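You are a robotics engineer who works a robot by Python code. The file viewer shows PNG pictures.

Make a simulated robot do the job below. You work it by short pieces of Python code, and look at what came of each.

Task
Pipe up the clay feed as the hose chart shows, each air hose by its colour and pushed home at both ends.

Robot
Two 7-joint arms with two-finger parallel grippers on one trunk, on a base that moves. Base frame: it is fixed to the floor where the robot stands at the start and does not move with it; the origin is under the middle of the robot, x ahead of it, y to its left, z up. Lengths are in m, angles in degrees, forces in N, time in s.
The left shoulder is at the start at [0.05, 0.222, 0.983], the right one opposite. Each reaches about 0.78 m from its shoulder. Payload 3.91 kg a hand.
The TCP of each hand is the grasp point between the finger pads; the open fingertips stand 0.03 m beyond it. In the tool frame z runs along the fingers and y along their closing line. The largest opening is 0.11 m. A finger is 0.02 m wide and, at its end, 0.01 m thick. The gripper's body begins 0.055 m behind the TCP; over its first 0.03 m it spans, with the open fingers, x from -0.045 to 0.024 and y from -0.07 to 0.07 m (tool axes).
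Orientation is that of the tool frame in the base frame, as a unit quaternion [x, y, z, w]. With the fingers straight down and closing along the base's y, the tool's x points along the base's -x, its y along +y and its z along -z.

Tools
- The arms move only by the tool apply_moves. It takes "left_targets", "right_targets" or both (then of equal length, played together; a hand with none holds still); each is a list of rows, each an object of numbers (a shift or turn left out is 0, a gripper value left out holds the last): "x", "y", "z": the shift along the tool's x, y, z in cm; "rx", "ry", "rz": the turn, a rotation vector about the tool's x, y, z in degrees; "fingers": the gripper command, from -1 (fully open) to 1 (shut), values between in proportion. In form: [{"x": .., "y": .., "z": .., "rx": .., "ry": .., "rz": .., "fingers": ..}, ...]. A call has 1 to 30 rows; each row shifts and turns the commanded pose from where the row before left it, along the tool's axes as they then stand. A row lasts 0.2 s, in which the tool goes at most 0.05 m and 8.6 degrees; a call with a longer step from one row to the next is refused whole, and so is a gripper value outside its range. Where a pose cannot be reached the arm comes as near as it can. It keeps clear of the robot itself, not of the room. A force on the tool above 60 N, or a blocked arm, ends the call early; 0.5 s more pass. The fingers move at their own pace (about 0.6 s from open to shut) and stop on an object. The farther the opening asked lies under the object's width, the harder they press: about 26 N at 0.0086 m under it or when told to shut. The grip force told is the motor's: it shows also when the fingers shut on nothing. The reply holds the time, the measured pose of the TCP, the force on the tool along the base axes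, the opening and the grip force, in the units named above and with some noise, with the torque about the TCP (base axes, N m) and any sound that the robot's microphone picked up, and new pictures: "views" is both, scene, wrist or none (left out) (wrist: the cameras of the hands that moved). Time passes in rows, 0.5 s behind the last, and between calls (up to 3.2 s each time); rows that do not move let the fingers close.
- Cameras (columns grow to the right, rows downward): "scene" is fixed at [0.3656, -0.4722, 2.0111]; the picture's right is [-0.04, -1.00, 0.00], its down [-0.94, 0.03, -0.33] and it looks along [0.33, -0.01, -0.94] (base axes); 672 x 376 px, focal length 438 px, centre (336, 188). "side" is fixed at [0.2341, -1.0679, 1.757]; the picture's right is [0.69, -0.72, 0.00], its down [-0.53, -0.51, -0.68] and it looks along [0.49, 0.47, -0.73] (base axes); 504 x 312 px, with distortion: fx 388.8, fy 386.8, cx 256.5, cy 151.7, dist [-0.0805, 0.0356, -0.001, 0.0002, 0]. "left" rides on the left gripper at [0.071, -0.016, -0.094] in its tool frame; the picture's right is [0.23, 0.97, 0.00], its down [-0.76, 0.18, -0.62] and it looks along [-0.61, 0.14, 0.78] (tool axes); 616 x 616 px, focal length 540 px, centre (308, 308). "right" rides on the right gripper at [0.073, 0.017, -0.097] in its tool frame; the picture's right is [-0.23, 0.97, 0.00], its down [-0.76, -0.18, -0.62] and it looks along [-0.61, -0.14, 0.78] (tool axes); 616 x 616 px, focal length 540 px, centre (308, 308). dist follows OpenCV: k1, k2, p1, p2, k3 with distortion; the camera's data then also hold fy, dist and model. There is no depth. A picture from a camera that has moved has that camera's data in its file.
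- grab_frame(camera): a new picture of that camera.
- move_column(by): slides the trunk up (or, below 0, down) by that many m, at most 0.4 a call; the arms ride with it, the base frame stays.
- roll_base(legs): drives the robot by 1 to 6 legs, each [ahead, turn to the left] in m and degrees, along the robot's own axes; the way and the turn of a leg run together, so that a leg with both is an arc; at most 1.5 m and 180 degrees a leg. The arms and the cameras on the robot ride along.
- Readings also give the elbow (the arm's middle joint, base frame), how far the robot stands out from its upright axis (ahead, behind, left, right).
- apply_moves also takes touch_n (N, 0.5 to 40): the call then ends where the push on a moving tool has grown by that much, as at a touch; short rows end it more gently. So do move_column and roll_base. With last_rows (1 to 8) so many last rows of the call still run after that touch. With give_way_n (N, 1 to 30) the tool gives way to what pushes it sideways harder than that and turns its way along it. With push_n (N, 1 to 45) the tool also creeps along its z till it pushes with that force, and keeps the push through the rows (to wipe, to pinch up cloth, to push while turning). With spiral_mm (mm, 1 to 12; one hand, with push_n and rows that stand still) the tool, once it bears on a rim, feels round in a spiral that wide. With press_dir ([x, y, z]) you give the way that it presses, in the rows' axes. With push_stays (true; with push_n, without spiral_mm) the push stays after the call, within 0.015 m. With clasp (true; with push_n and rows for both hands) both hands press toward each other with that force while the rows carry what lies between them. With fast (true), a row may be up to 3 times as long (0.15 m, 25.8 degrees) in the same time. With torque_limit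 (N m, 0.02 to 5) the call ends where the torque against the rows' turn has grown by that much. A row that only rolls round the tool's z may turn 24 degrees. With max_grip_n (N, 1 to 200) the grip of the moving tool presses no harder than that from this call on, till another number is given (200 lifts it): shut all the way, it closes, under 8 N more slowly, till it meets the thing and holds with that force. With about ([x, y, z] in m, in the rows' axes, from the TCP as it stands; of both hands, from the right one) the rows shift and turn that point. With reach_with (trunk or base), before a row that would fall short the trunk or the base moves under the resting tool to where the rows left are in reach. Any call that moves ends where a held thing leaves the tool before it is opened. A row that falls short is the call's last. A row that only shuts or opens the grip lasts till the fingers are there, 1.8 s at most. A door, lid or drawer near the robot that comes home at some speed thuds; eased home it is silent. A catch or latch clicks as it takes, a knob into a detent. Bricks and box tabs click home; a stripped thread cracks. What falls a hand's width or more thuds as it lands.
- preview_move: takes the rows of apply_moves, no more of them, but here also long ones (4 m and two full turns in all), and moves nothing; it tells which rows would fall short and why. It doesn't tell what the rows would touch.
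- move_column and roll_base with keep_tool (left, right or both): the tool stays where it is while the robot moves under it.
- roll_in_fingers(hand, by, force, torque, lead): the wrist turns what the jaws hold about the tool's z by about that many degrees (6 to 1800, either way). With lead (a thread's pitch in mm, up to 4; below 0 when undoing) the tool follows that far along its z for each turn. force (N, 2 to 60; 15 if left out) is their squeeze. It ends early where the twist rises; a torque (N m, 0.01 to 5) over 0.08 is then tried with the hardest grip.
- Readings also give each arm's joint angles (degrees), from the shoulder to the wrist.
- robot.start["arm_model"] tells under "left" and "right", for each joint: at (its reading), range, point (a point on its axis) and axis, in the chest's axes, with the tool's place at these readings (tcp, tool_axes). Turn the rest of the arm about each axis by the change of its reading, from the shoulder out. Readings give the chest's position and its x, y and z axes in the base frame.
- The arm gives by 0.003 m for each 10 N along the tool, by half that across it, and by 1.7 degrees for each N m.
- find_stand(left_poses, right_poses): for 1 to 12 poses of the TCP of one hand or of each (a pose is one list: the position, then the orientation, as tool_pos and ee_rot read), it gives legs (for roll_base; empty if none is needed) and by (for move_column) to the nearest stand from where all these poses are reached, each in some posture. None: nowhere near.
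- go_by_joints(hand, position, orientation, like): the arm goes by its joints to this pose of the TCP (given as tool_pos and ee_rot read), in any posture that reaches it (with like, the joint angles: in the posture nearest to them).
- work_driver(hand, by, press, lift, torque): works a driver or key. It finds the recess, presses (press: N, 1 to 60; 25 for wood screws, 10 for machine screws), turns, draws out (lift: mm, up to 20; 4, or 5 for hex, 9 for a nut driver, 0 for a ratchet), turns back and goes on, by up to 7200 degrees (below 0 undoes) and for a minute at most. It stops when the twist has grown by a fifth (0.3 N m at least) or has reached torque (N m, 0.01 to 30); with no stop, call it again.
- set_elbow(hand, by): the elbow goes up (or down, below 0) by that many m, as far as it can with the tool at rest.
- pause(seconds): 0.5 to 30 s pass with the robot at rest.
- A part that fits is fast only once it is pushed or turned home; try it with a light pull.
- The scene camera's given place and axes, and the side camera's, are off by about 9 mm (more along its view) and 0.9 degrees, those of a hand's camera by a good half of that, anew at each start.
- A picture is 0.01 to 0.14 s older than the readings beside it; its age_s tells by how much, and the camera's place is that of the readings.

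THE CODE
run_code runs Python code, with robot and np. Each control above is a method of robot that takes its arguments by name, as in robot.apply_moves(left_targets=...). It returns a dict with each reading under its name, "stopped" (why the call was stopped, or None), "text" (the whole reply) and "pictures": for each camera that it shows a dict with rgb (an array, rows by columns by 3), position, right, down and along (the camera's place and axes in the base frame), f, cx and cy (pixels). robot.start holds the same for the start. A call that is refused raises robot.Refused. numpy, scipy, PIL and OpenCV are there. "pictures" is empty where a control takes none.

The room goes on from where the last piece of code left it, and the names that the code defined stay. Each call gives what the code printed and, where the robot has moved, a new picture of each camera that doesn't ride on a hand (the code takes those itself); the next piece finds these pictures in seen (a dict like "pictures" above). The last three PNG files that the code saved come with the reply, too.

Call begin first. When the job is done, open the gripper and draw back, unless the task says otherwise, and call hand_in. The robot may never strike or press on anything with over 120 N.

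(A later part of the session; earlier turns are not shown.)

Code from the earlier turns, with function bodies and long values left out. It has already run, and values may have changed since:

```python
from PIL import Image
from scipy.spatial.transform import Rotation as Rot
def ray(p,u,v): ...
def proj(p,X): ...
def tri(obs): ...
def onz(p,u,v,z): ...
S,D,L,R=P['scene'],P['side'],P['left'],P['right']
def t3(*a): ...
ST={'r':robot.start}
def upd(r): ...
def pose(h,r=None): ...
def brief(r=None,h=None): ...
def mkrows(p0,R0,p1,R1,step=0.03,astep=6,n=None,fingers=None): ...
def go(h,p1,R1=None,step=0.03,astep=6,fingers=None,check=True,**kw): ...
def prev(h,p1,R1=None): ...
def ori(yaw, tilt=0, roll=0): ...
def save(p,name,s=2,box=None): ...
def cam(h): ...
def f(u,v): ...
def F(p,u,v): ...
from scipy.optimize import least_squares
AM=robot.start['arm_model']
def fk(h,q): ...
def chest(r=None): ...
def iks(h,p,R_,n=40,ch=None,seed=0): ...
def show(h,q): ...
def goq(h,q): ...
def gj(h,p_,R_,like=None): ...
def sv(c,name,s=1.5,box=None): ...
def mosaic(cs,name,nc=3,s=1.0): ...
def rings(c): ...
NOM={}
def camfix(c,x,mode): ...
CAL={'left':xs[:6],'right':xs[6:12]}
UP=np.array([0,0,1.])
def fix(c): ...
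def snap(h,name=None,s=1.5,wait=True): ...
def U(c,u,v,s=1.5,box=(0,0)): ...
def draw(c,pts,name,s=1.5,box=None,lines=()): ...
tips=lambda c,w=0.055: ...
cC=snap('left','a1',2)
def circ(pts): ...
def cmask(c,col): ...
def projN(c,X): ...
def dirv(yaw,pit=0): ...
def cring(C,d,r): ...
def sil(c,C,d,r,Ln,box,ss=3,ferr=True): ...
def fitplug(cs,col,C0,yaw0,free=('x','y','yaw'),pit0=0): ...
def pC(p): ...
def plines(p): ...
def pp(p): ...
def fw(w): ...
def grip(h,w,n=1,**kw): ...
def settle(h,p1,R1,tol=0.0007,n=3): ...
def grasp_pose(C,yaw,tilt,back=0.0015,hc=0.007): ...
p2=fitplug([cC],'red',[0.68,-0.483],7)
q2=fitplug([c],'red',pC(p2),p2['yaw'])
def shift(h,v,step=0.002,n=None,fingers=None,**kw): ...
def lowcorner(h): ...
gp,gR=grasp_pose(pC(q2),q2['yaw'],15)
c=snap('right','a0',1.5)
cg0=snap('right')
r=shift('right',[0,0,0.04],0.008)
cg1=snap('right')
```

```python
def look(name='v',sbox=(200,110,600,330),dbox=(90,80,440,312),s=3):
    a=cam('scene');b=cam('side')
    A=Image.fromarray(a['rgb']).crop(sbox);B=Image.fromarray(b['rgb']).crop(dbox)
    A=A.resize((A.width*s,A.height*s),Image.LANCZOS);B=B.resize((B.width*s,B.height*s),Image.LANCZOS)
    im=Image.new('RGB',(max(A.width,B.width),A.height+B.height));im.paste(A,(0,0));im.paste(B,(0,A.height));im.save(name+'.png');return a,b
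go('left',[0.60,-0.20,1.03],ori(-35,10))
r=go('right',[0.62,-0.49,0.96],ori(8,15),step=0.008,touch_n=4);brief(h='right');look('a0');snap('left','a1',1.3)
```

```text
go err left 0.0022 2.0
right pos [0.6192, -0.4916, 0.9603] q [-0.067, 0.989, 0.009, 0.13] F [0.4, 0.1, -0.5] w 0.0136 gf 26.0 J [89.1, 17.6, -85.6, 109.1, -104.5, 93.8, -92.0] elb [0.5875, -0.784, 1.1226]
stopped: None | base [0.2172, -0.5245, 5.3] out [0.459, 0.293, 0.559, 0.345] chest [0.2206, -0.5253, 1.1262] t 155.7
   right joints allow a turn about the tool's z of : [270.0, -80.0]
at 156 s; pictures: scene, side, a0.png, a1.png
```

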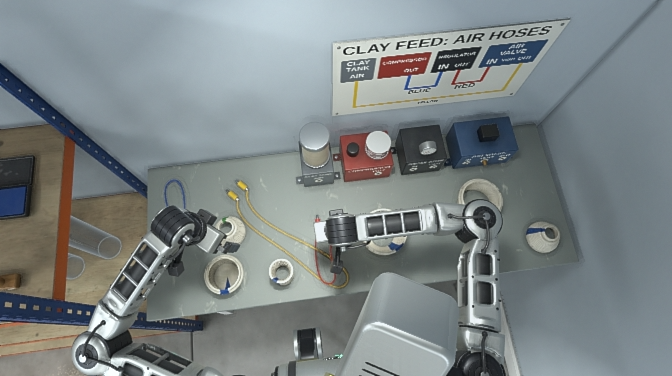

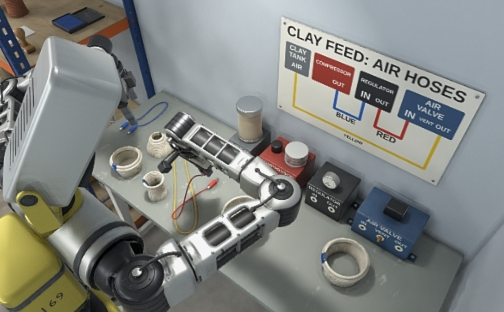

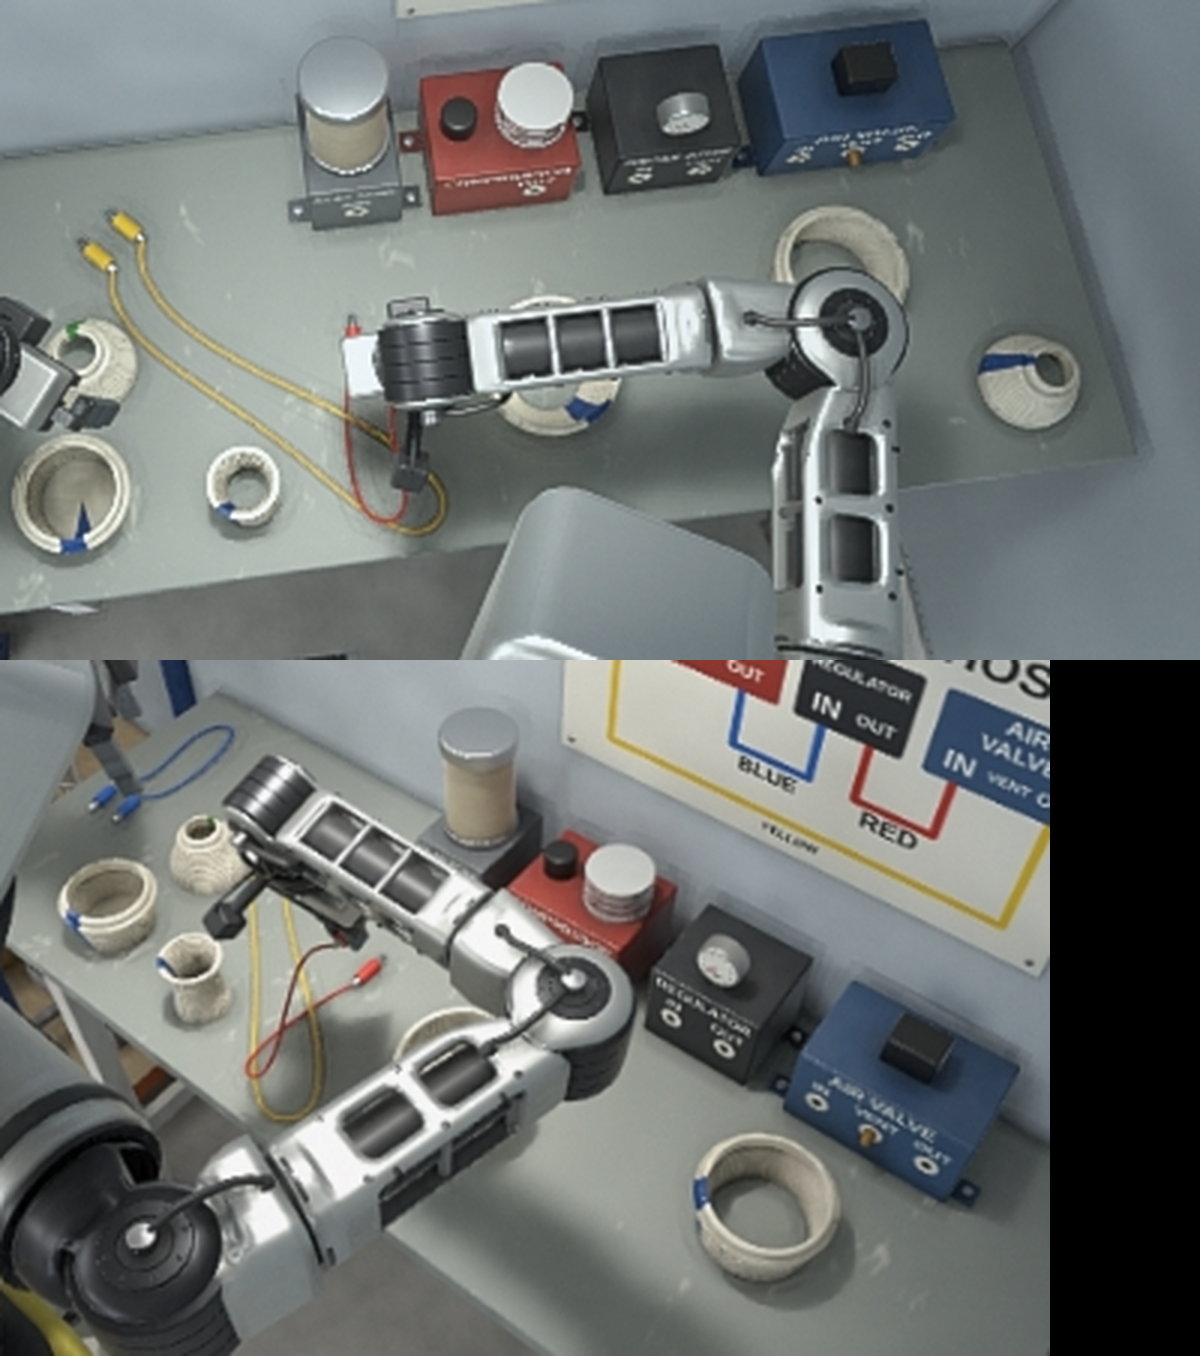

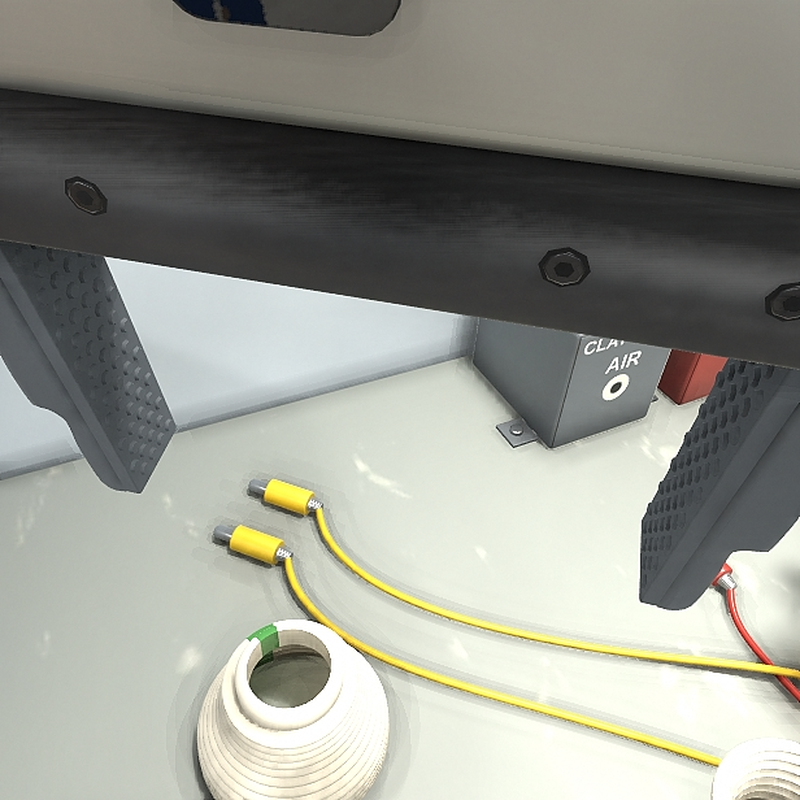

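```python
def camT(h):
    x=CAL[h];Rc=NOM[h][1];return NOM[h][0]+Rc.apply(x[:3]),Rc*Rot.from_rotvec(x[3:6])
def ik1(h,p,R_,q0=None):
    cp,cR=chest(); pl=cR.T@(np.array(p)-cp);Rl=cR.T@R_.as_matrix()
    rg=np.array(AM[h]['range']);mid=rg.mean(1);hw=(rg[:,1]-rg[:,0])/2
    q0=np.clip(np.array(ST['r'][h+'_joint angles'] if q0 is None else q0,float),rg[:,0]+.1,rg[:,1]-.1)
    def res(q):
        a,b,_=fk(h,q);return np.r_[(a-pl)*100,Rot.from_matrix(Rl.T@b).as_rotvec()*20,0.05*((q-mid)/hw)**3,0.0003*(q-q0)]
    s=least_squares(res,q0,bounds=(rg[:,0],rg[:,1]),max_nfev=50)
    return s.x,np.linalg.norm(s.fun[:6]),np.min(hw-np.abs(s.x-mid)),cR@fk(h,s.x)[2][3]+cp
def lookpose(h,campos,target,spin=0):
    # target appears in the free part of the picture, between the open fingers
    pc,Rc=camT(h);v=Rc.apply([0,-0.25,1]);v/=np.linalg.norm(v)
    d=np.array(target,float)-campos;d/=np.linalg.norm(d)
    R_,_=Rot.align_vectors([d,[0,0,1]],[v,[0,0,-1]],weights=[1000,1])
    R_=Rot.from_rotvec(d*np.radians(spin))*R_
    return np.array(campos)-R_.apply(pc),R_
for sp in(0,20,40,60,-20):
    p_,R_=lookpose('left',np.array([0.47,-0.27,1.05]),[0.56,-0.47,0.8],sp);print(sp,p_,R_.apply([0,0,1]),ik1('left',p_,R_))
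```

```text
0 [ 0.5157 -0.3667  0.969 ] [ 0.1154 -0.2565 -0.9596] (array([ 112.5013,   52.4096, -107.3718,  141.8587,  -90.0198,   66.3697,
       -172.    ]), np.float64(2.3356402394148166), np.float64(2.842170943040401e-14), array([ 0.4119, -0.0591,  1.196 ]))
20 [ 0.5069 -0.3699  0.9684] [ 0.2547 -0.2148 -0.9429] (array([ 148.6726,   23.4765, -147.    ,  144.    ,  -97.14  ,   27.7196,
       -172.    ]), np.float64(2.6926397645847113), np.float64(2.842170943040401e-14), array([ 0.3974, -0.1765,  1.3544]))
40 [ 0.4979 -0.3705  0.9657] [ 0.3928 -0.213  -0.8946] (array([ 150.0519,   14.6612, -147.    ,  144.    , -109.5783,   25.3812,
       -172.    ]), np.float64(4.425979018401008), np.float64(7.958078640513122e-13), array([ 0.4026, -0.22  ,  1.3697]))
60 [ 0.4898 -0.3686  0.9612] [ 0.5132 -0.2512 -0.8207] (array([ 150.7219,    7.9298, -147.    ,  144.    , -123.3458,   24.8011,
       -172.    ]), np.float64(6.80850595363212), np.float64(2.842170943040401e-14), array([ 0.4057, -0.2544,  1.3764]))
-20 [ 0.5233 -0.3614  0.9675] [-0.0081 -0.3331 -0.9429] (array([  52.5964,   46.7265,  -42.36  ,  132.1323,  -89.9844,  101.9154,
       -172.    ]), np.float64(0.36764493809886956), np.float64(1.3559997569245752e-10), array([ 0.4083, -0.0762,  1.0081]))
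at 156 s; pictures: none, as the robot has not moved
```

```python
r=go('right',[0.61,-0.49,1.05],ori(8,15),step=0.008,touch_n=4);brief(h='right')
go('left',[0.58,-0.27,0.97],ori(-30,-10,-15));snap('left','a1',1.5);look('a0',(250,150,450,320),(130,110,330,270),4);brief(h='left')
```

```text
right pos [0.6111, -0.4881, 1.052] q [-0.069, 0.989, 0.006, 0.13] F [-1.0, -0.7, 1.0] w 0.0136 gf 26.1 J [101.4, 15.9, -79.8, 105.9, -90.7, 99.4, -93.0] elb [0.5801, -0.774, 1.1809]
stopped: None | base [0.2172, -0.5245, 5.3] out [0.459, 0.293, 0.558, 0.34] chest [0.2208, -0.5242, 1.1202] t 160.2
   right joints allow a turn about the tool's z of : [260.0, -70.0]
go err left 0.0051 2.1
left pos [0.5785, -0.2662, 0.9672] q [0.278, 0.948, -0.092, -0.125] F [-0.3, 0.5, -0.2] w 0.11 gf 0.0 J [78.2, 52.1, -69.8, 105.1, -77.0, 109.0, -162.1] elb [0.426, -0.0588, 1.0884]
stopped: None | base [0.2172, -0.5245, 5.3] out [0.492, 0.293, 0.515, 0.34] chest [0.2204, -0.5247, 1.1221] t 162.2
   left_mean force : [0.1, -0.24, 0.02]
   right_mean force : [-0.09, 0.04, -0.28]
at 162 s; pictures: scene, side, a1.png, a0.png
```

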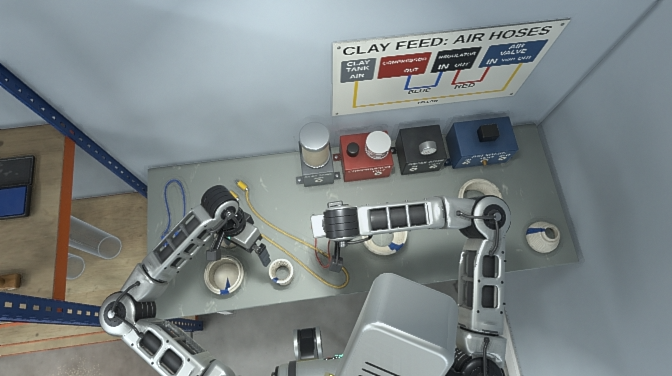

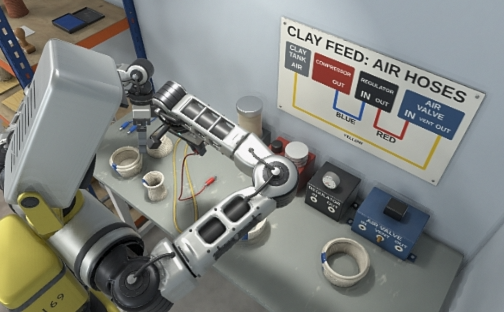

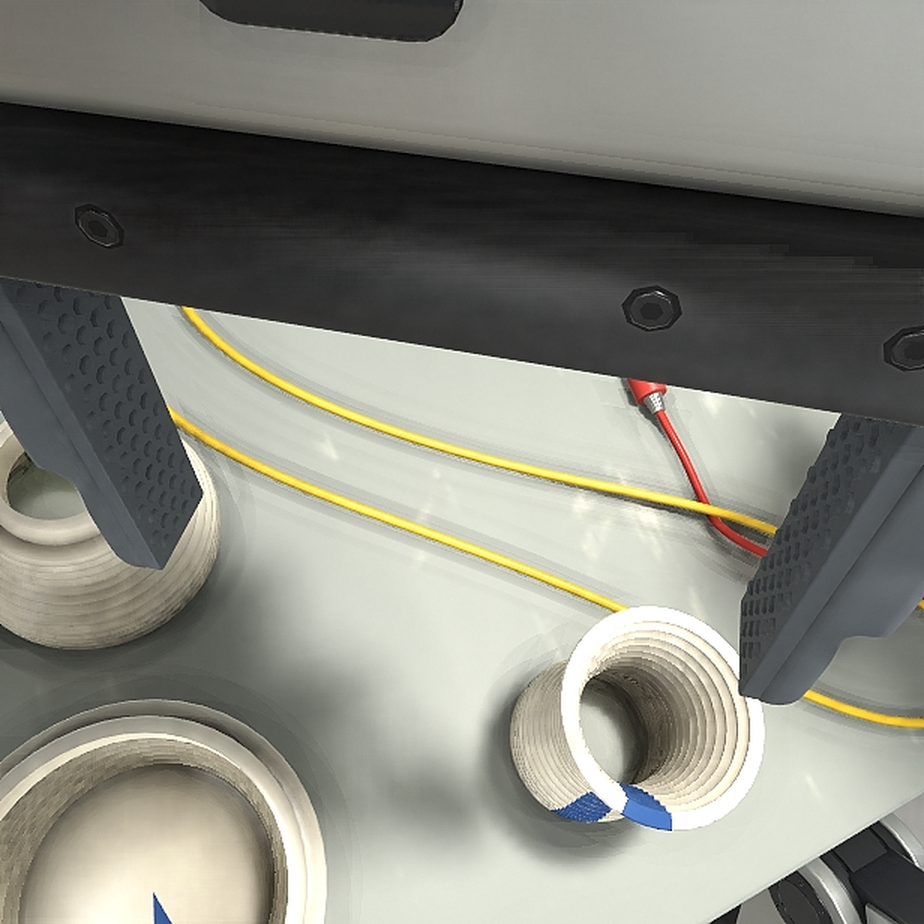

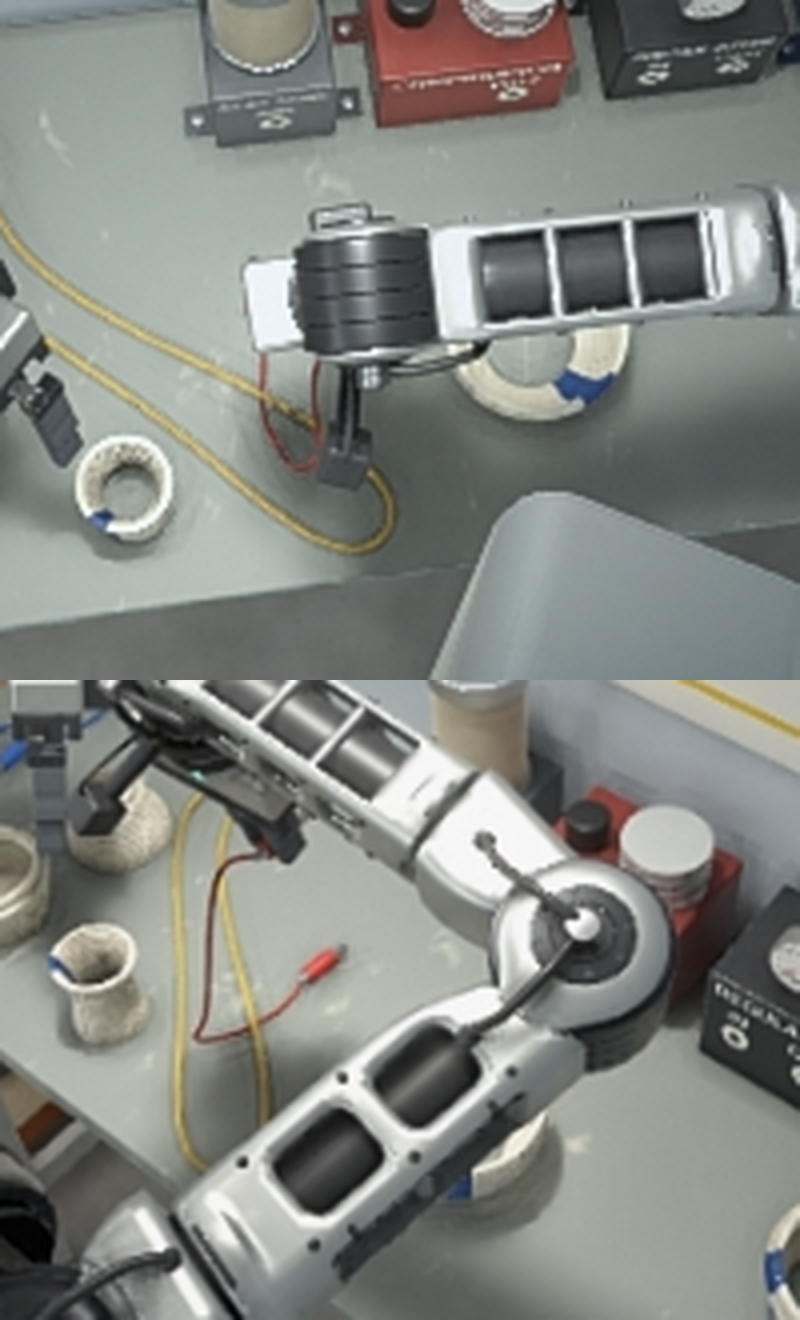

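```python
go('left',[0.58,-0.29,0.97],ori(-35,0,-15))
r=go('right',[0.60,-0.49,1.13],ori(8,15),step=0.008,touch_n=4);brief(h='right');c1_=snap('left')
r=go('right',[0.59,-0.49,1.20],ori(8,15),step=0.008,touch_n=4);brief(h='right');c2_=snap('left')
mosaic([c1_,c2_],'a1',2,1.2);look('a0',(250,150,450,320),(130,90,330,270),4)
```

```text
right pos [0.5986, -0.491, 1.1303] q [-0.068, 0.989, 0.011, 0.129] F [-0.3, 0.3, 0.1] w 0.0136 gf 25.6 J [114.2, 15.9, -78.9, 100.9, -78.3, 100.6, -95.4] elb [0.556, -0.7807, 1.2459]
stopped: None | base [0.2172, -0.5245, 5.3] out [0.464, 0.293, 0.524, 0.34] chest [0.2216, -0.5246, 1.123] t 166.5
   right joints allow a turn about the tool's z of : [290.0, -70.0]
right pos [0.5918, -0.491, 1.1983] q [-0.072, 0.989, 0.009, 0.13] F [-0.6, -0.1, -0.5] w 0.0136 gf 25.9 J [126.4, 14.1, -81.1, 91.6, -68.2, 102.2, -101.3] elb [0.5298, -0.7727, 1.295]
stopped: None | base [0.2172, -0.5245, 5.3] out [0.464, 0.293, 0.524, 0.334] chest [0.2209, -0.5241, 1.1217] t 170.2
   right joints allow a turn about the tool's z of : [290.0, -70.0]
at 174 s; pictures: scene, side, a1.png, a0.png
```

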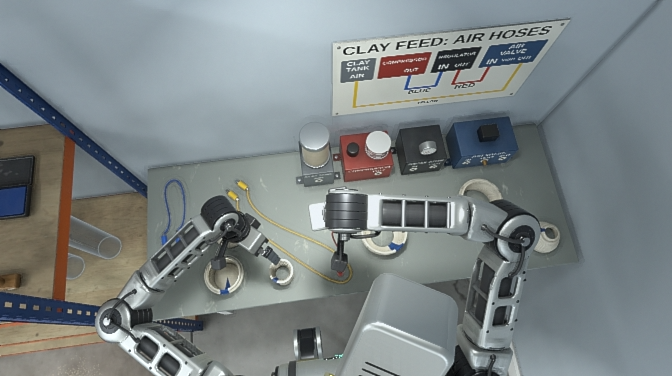

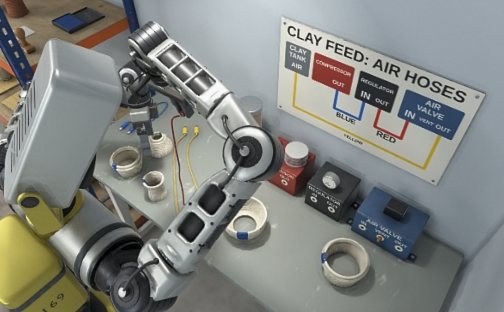

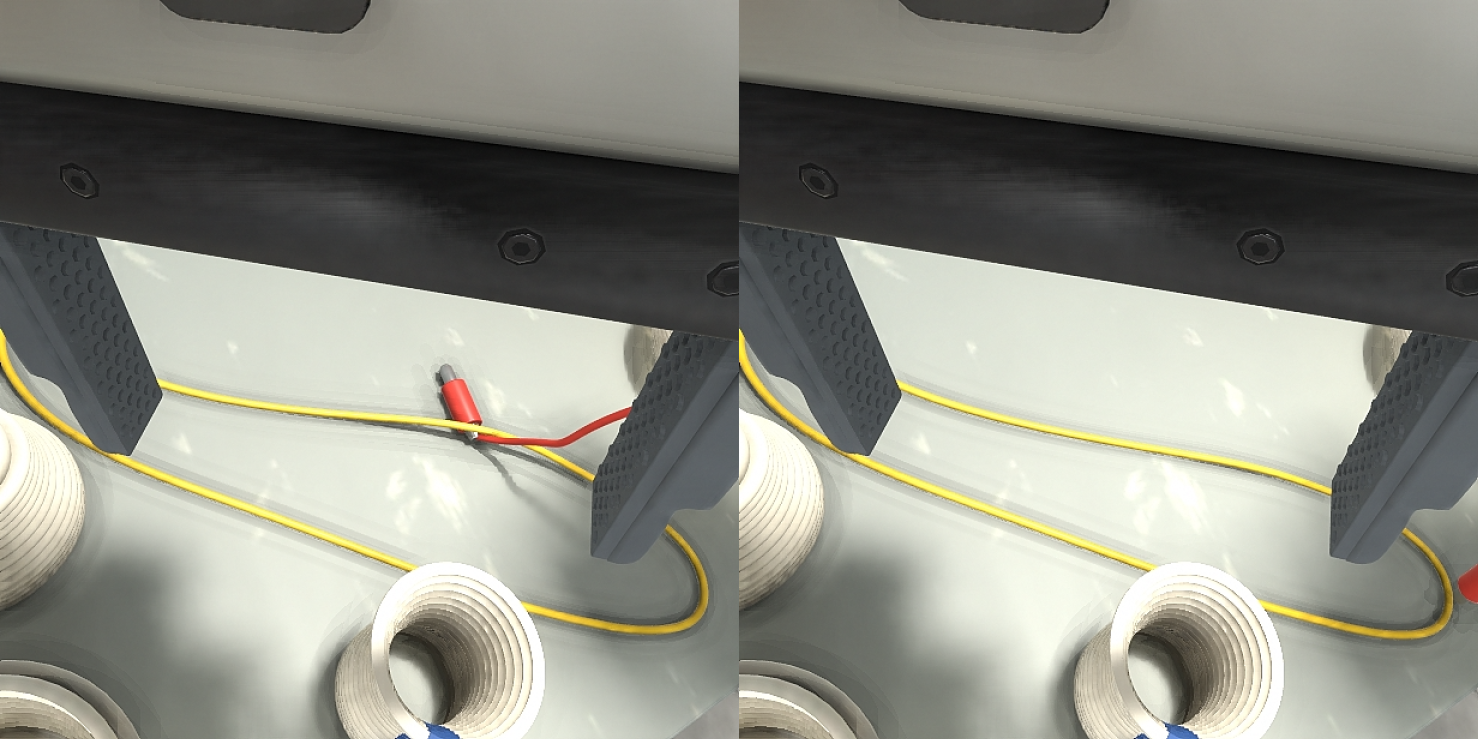

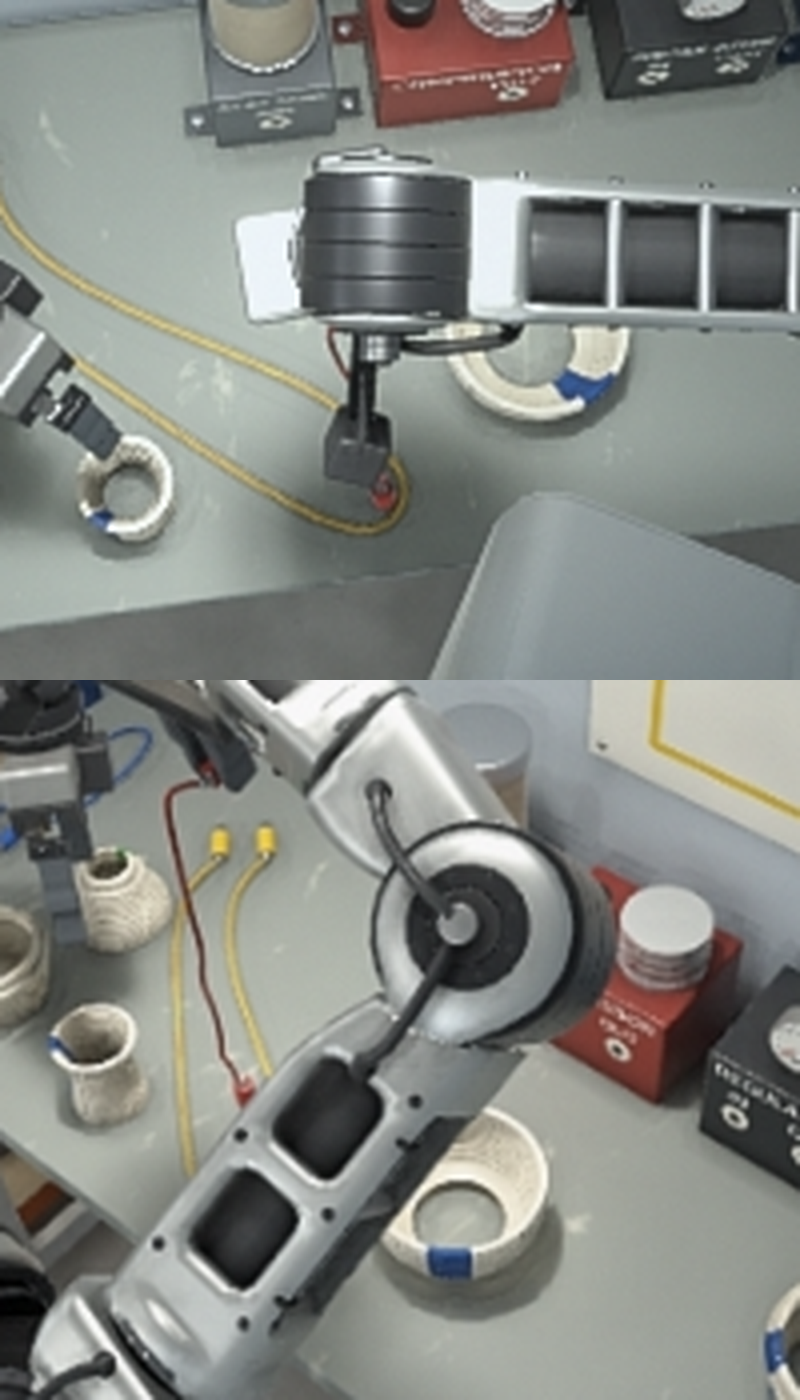

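```python
print(tri([(S,250+382/4,150+490/4),(D,130+243/4,90+415/4)]))
go('left',[0.60,-0.25,1.03],ori(0,10))
r=go('right',[0.64,-0.49,1.27],ori(8,15),step=0.006);brief(h='right')
r=go('right',[0.72,-0.755,1.27],ori(6,15),step=0.007);brief(h='right')
r=upd(robot.pause(seconds=3));look('a0',(280,130,520,320),(170,60,400,290),4)
```

```text
(array([ 0.5402, -0.5078,  0.9272]), [19.8, 19.8])
right pos [0.6403, -0.4884, 1.2684] q [-0.072, 0.989, 0.008, 0.13] F [1.0, -0.1, 0.1] w 0.0136 gf 26.6 J [134.6, 7.9, -88.3, 67.4, -64.1, 105.5, -119.3] elb [0.502, -0.7408, 1.3313]
stopped: None | base [0.2172, -0.5245, 5.3] out [0.45, 0.293, 0.535, 0.305] chest [0.2219, -0.5244, 1.1211] t 183.0
   right joints allow a turn about the tool's z of : [280.0, -50.0]
right pos [0.7191, -0.7555, 1.2695] q [-0.05, 0.99, 0.007, 0.13] F [0.1, -0.1, 0.0] w 0.0136 gf 26.1 J [134.9, 40.4, -96.2, 69.8, -72.6, 110.1, -149.2] elb [0.4795, -0.9033, 1.2901]
stopped: None | base [0.2172, -0.5245, 5.3] out [0.503, 0.293, 0.535, 0.463] chest [0.222, -0.5244, 1.1215] t 192.4
   right joints allow a turn about the tool's z of : [330.0, -20.0]
at 197 s; pictures: scene, side, a0.png
```

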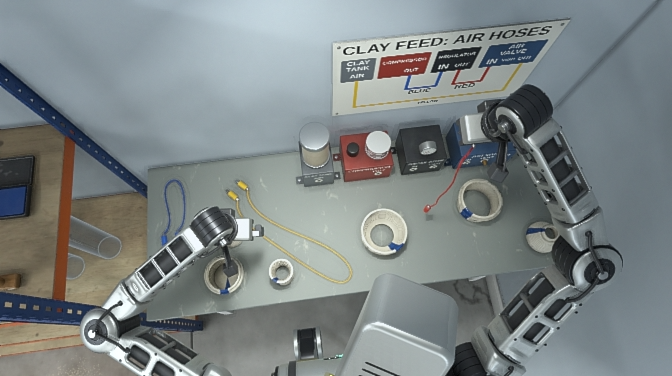

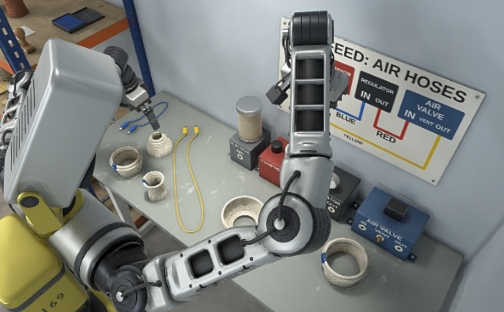

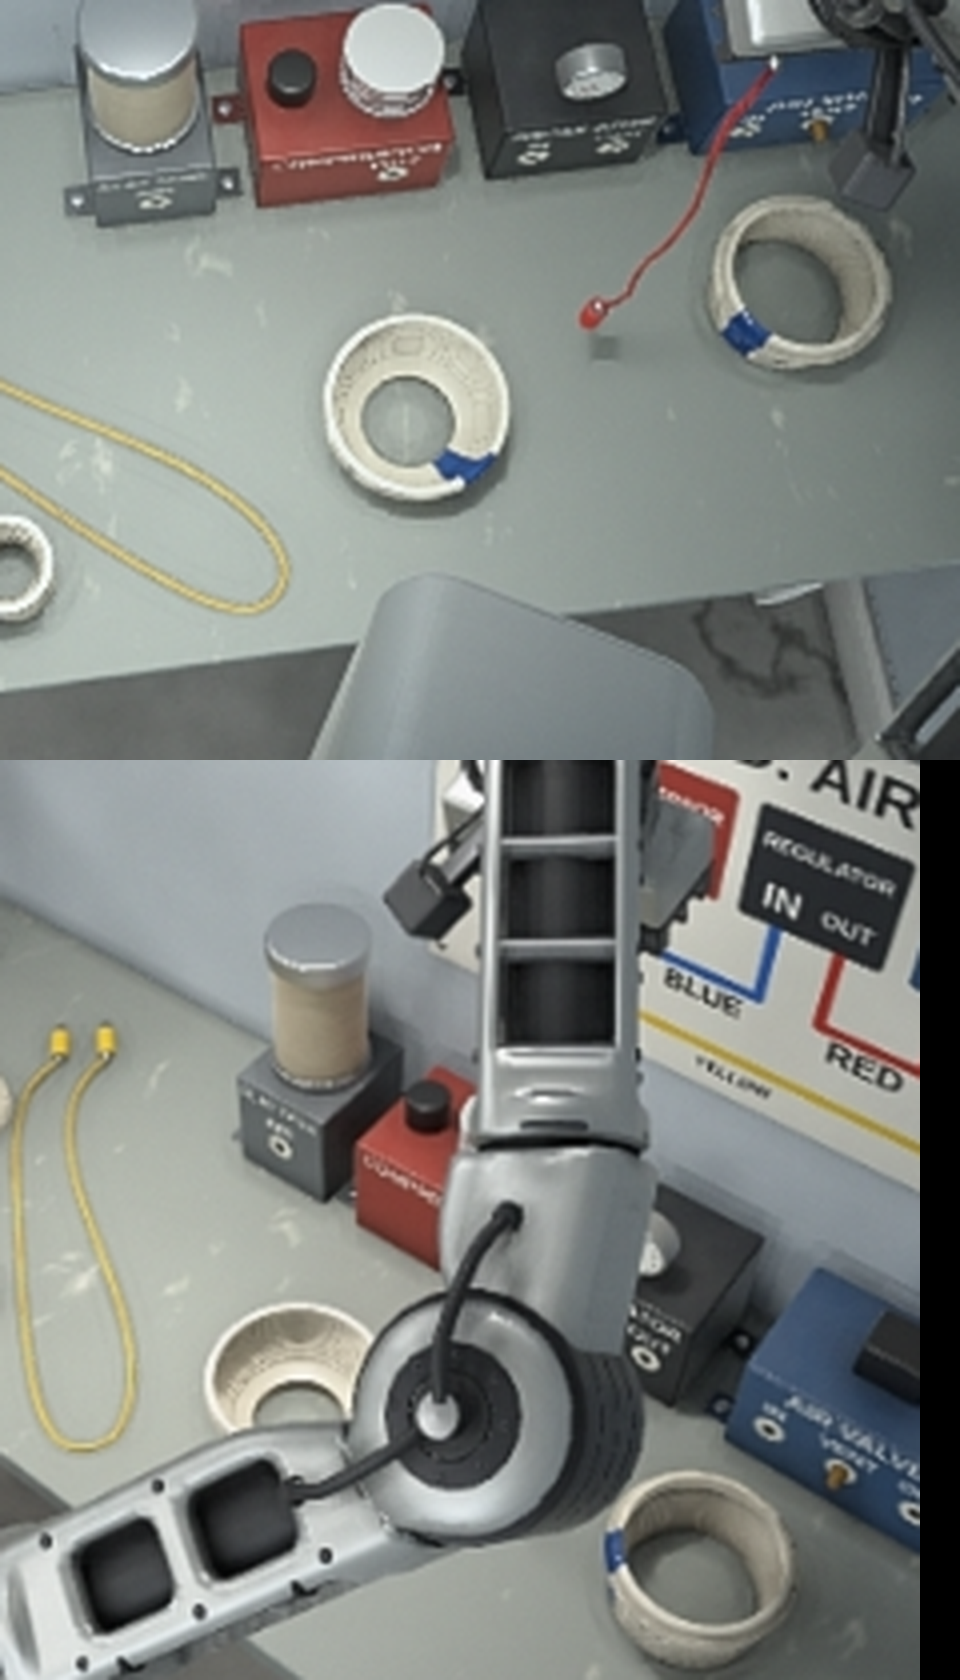

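```python
print(onz(S,280+603/4,130+346/4,0.78))
r=go('right',[0.775,-0.77,1.19],ori(6,15),step=0.006);r=upd(robot.pause(seconds=2));a,b=look('a0',(380,130,520,260),(250,130,400,290),4)
r=go('right',[0.775,-0.77,1.16],ori(6,15),step=0.004);a,b=look('a1',(380,130,520,260),(250,130,400,290),4)
```

```text
[ 0.6952 -0.7602  0.78  ]
at 206 s; pictures: scene, side, a0.png, a1.png
```

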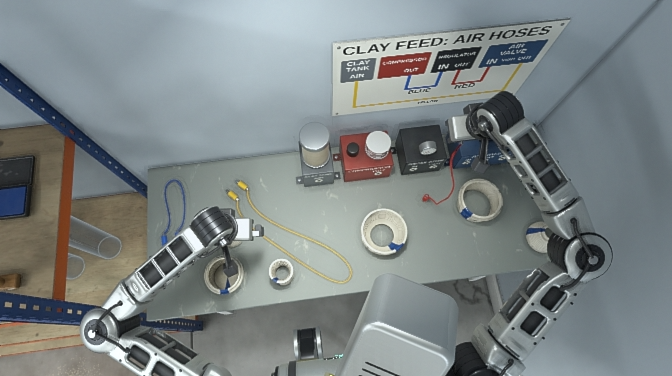

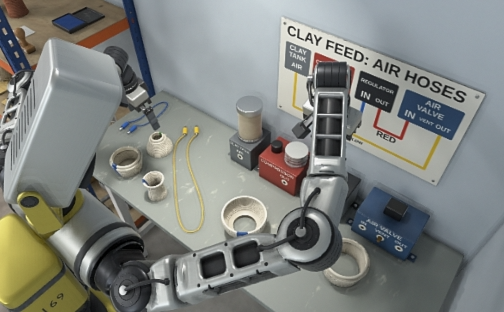

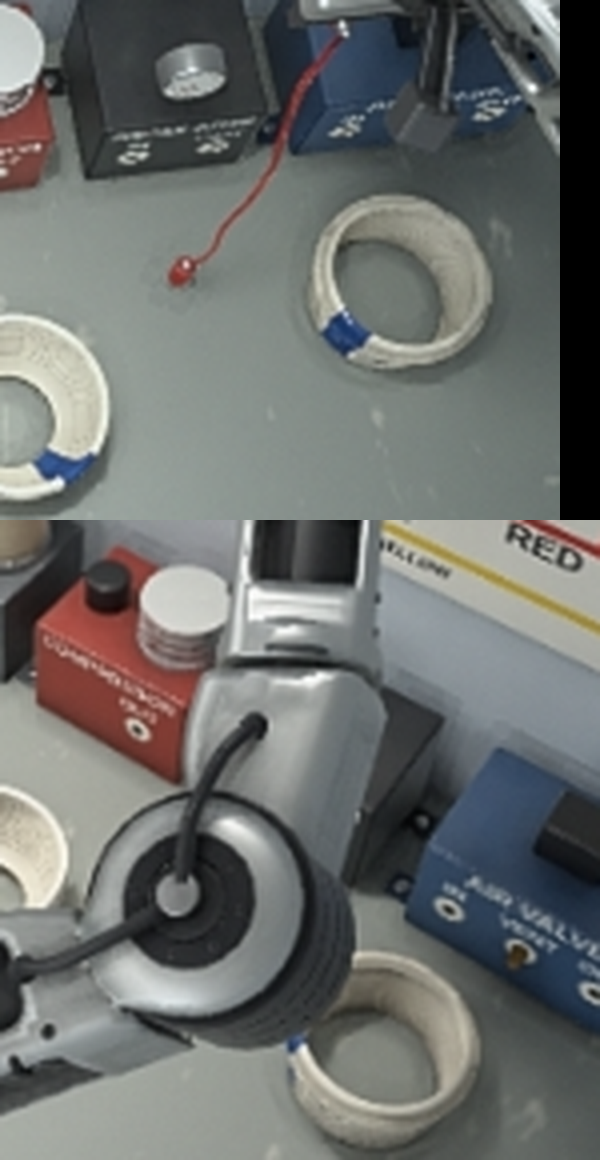

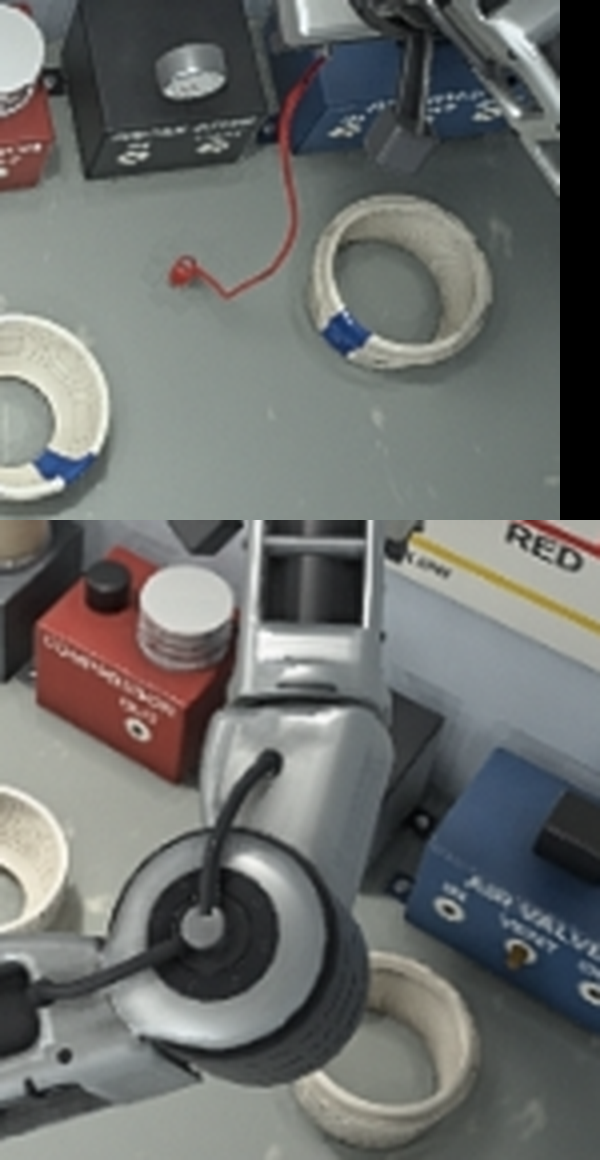

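```python
print(prev('right',[0.52,-0.77,1.10],ori(0,5)))
r=go('right',[0.62,-0.77,1.15],ori(0,10),step=0.007);a,b=look('a0',(380,130,520,300),(200,130,400,290),4)
r=go('right',[0.53,-0.77,1.10],ori(0,5),step=0.006);a,b=look('a1',(380,130,520,300),(200,130,400,290),4);c=snap('right','a2',1.3);brief(h='right')
```

```text
every row is in reach
go err right 0.0041 0.3
right pos [0.5323, -0.768, 1.0993] q [0.001, 0.999, 0.001, 0.043] F [-0.6, 0.7, -0.5] w 0.0136 gf 25.6 J [133.4, 73.5, -97.3, 130.9, -62.0, 105.2, -114.0] elb [0.3937, -1.0132, 1.1916]
stopped: None | base [0.2172, -0.5245, 5.3] out [0.439, 0.293, 0.535, 0.564] chest [0.2205, -0.5252, 1.1231] t 218.1
   left_mean force : [0.0, 0.4, -0.03]
   right_mean force : [0.27, -0.1, -0.74]
at 219 s; pictures: scene, side, a0.png, a1.png, a2.png
```

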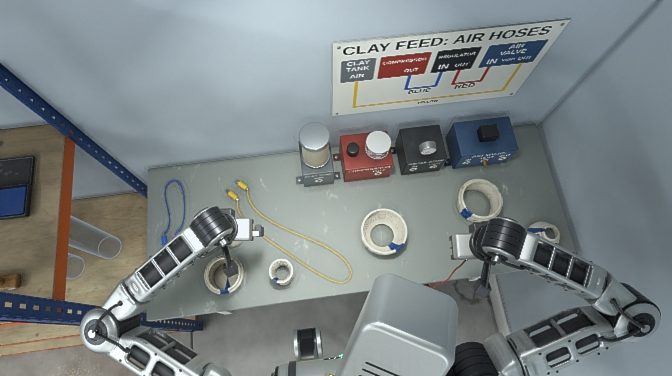

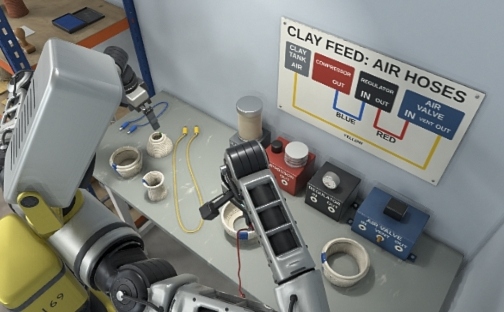

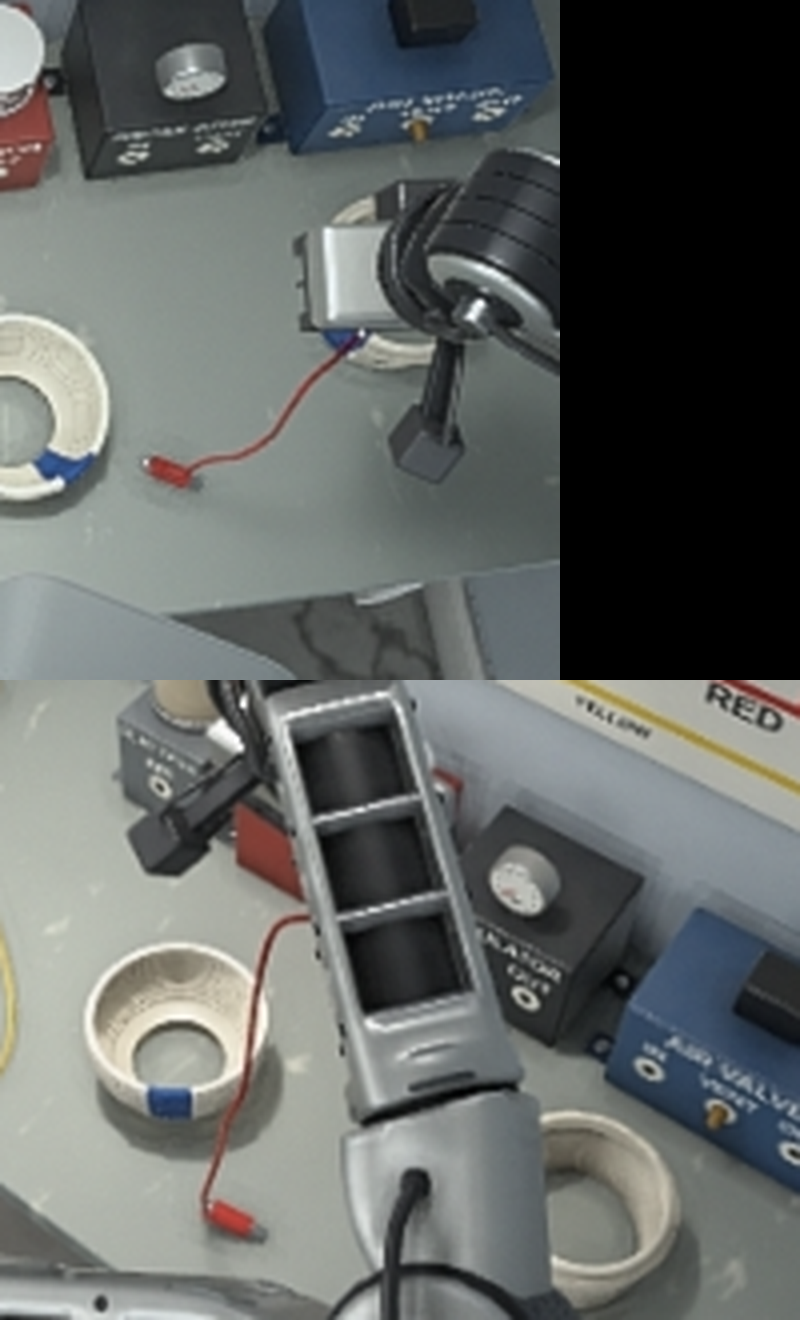

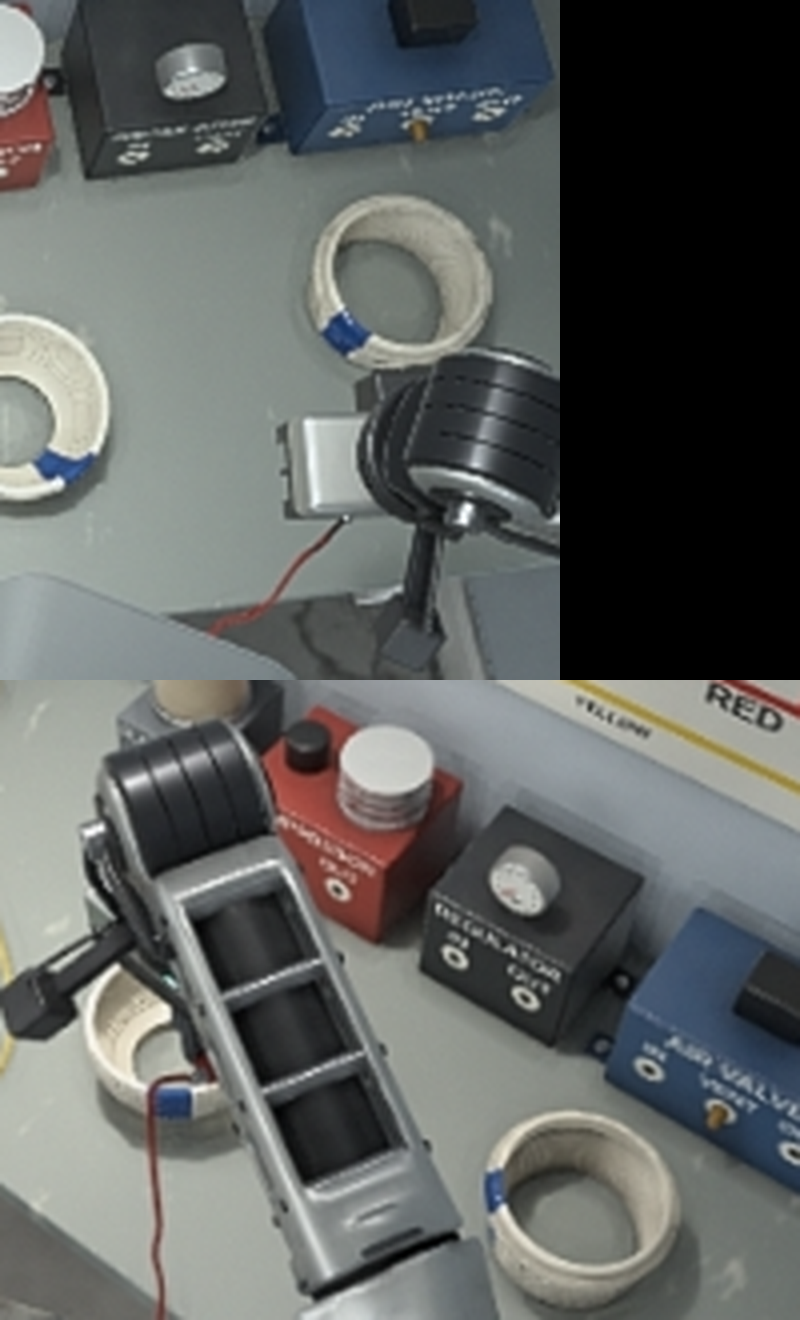

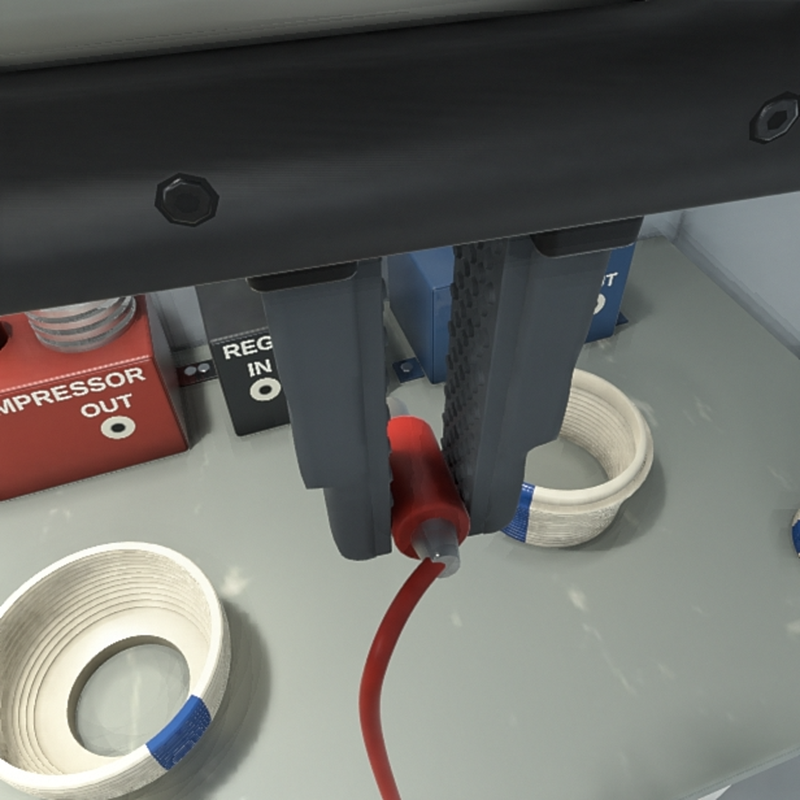

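```python
r=go('right',[0.53,-0.78,1.21],ori(0,5),step=0.007,touch_n=4);print(r['stopped'])
r=go('right',[0.74,-0.78,1.21],ori(6,12),step=0.007,touch_n=4);print(r['stopped']);r=upd(robot.pause(seconds=1))
a,b=look('a0',(380,130,520,300),(200,130,400,290),4)
r=go('right',[0.74,-0.78,1.13],ori(6,15),step=0.005);a,b=look('a1',(380,130,520,300),(200,130,400,290),4)
```

```text
None
None
at 244 s; pictures: scene, side, a0.png, a1.png
```

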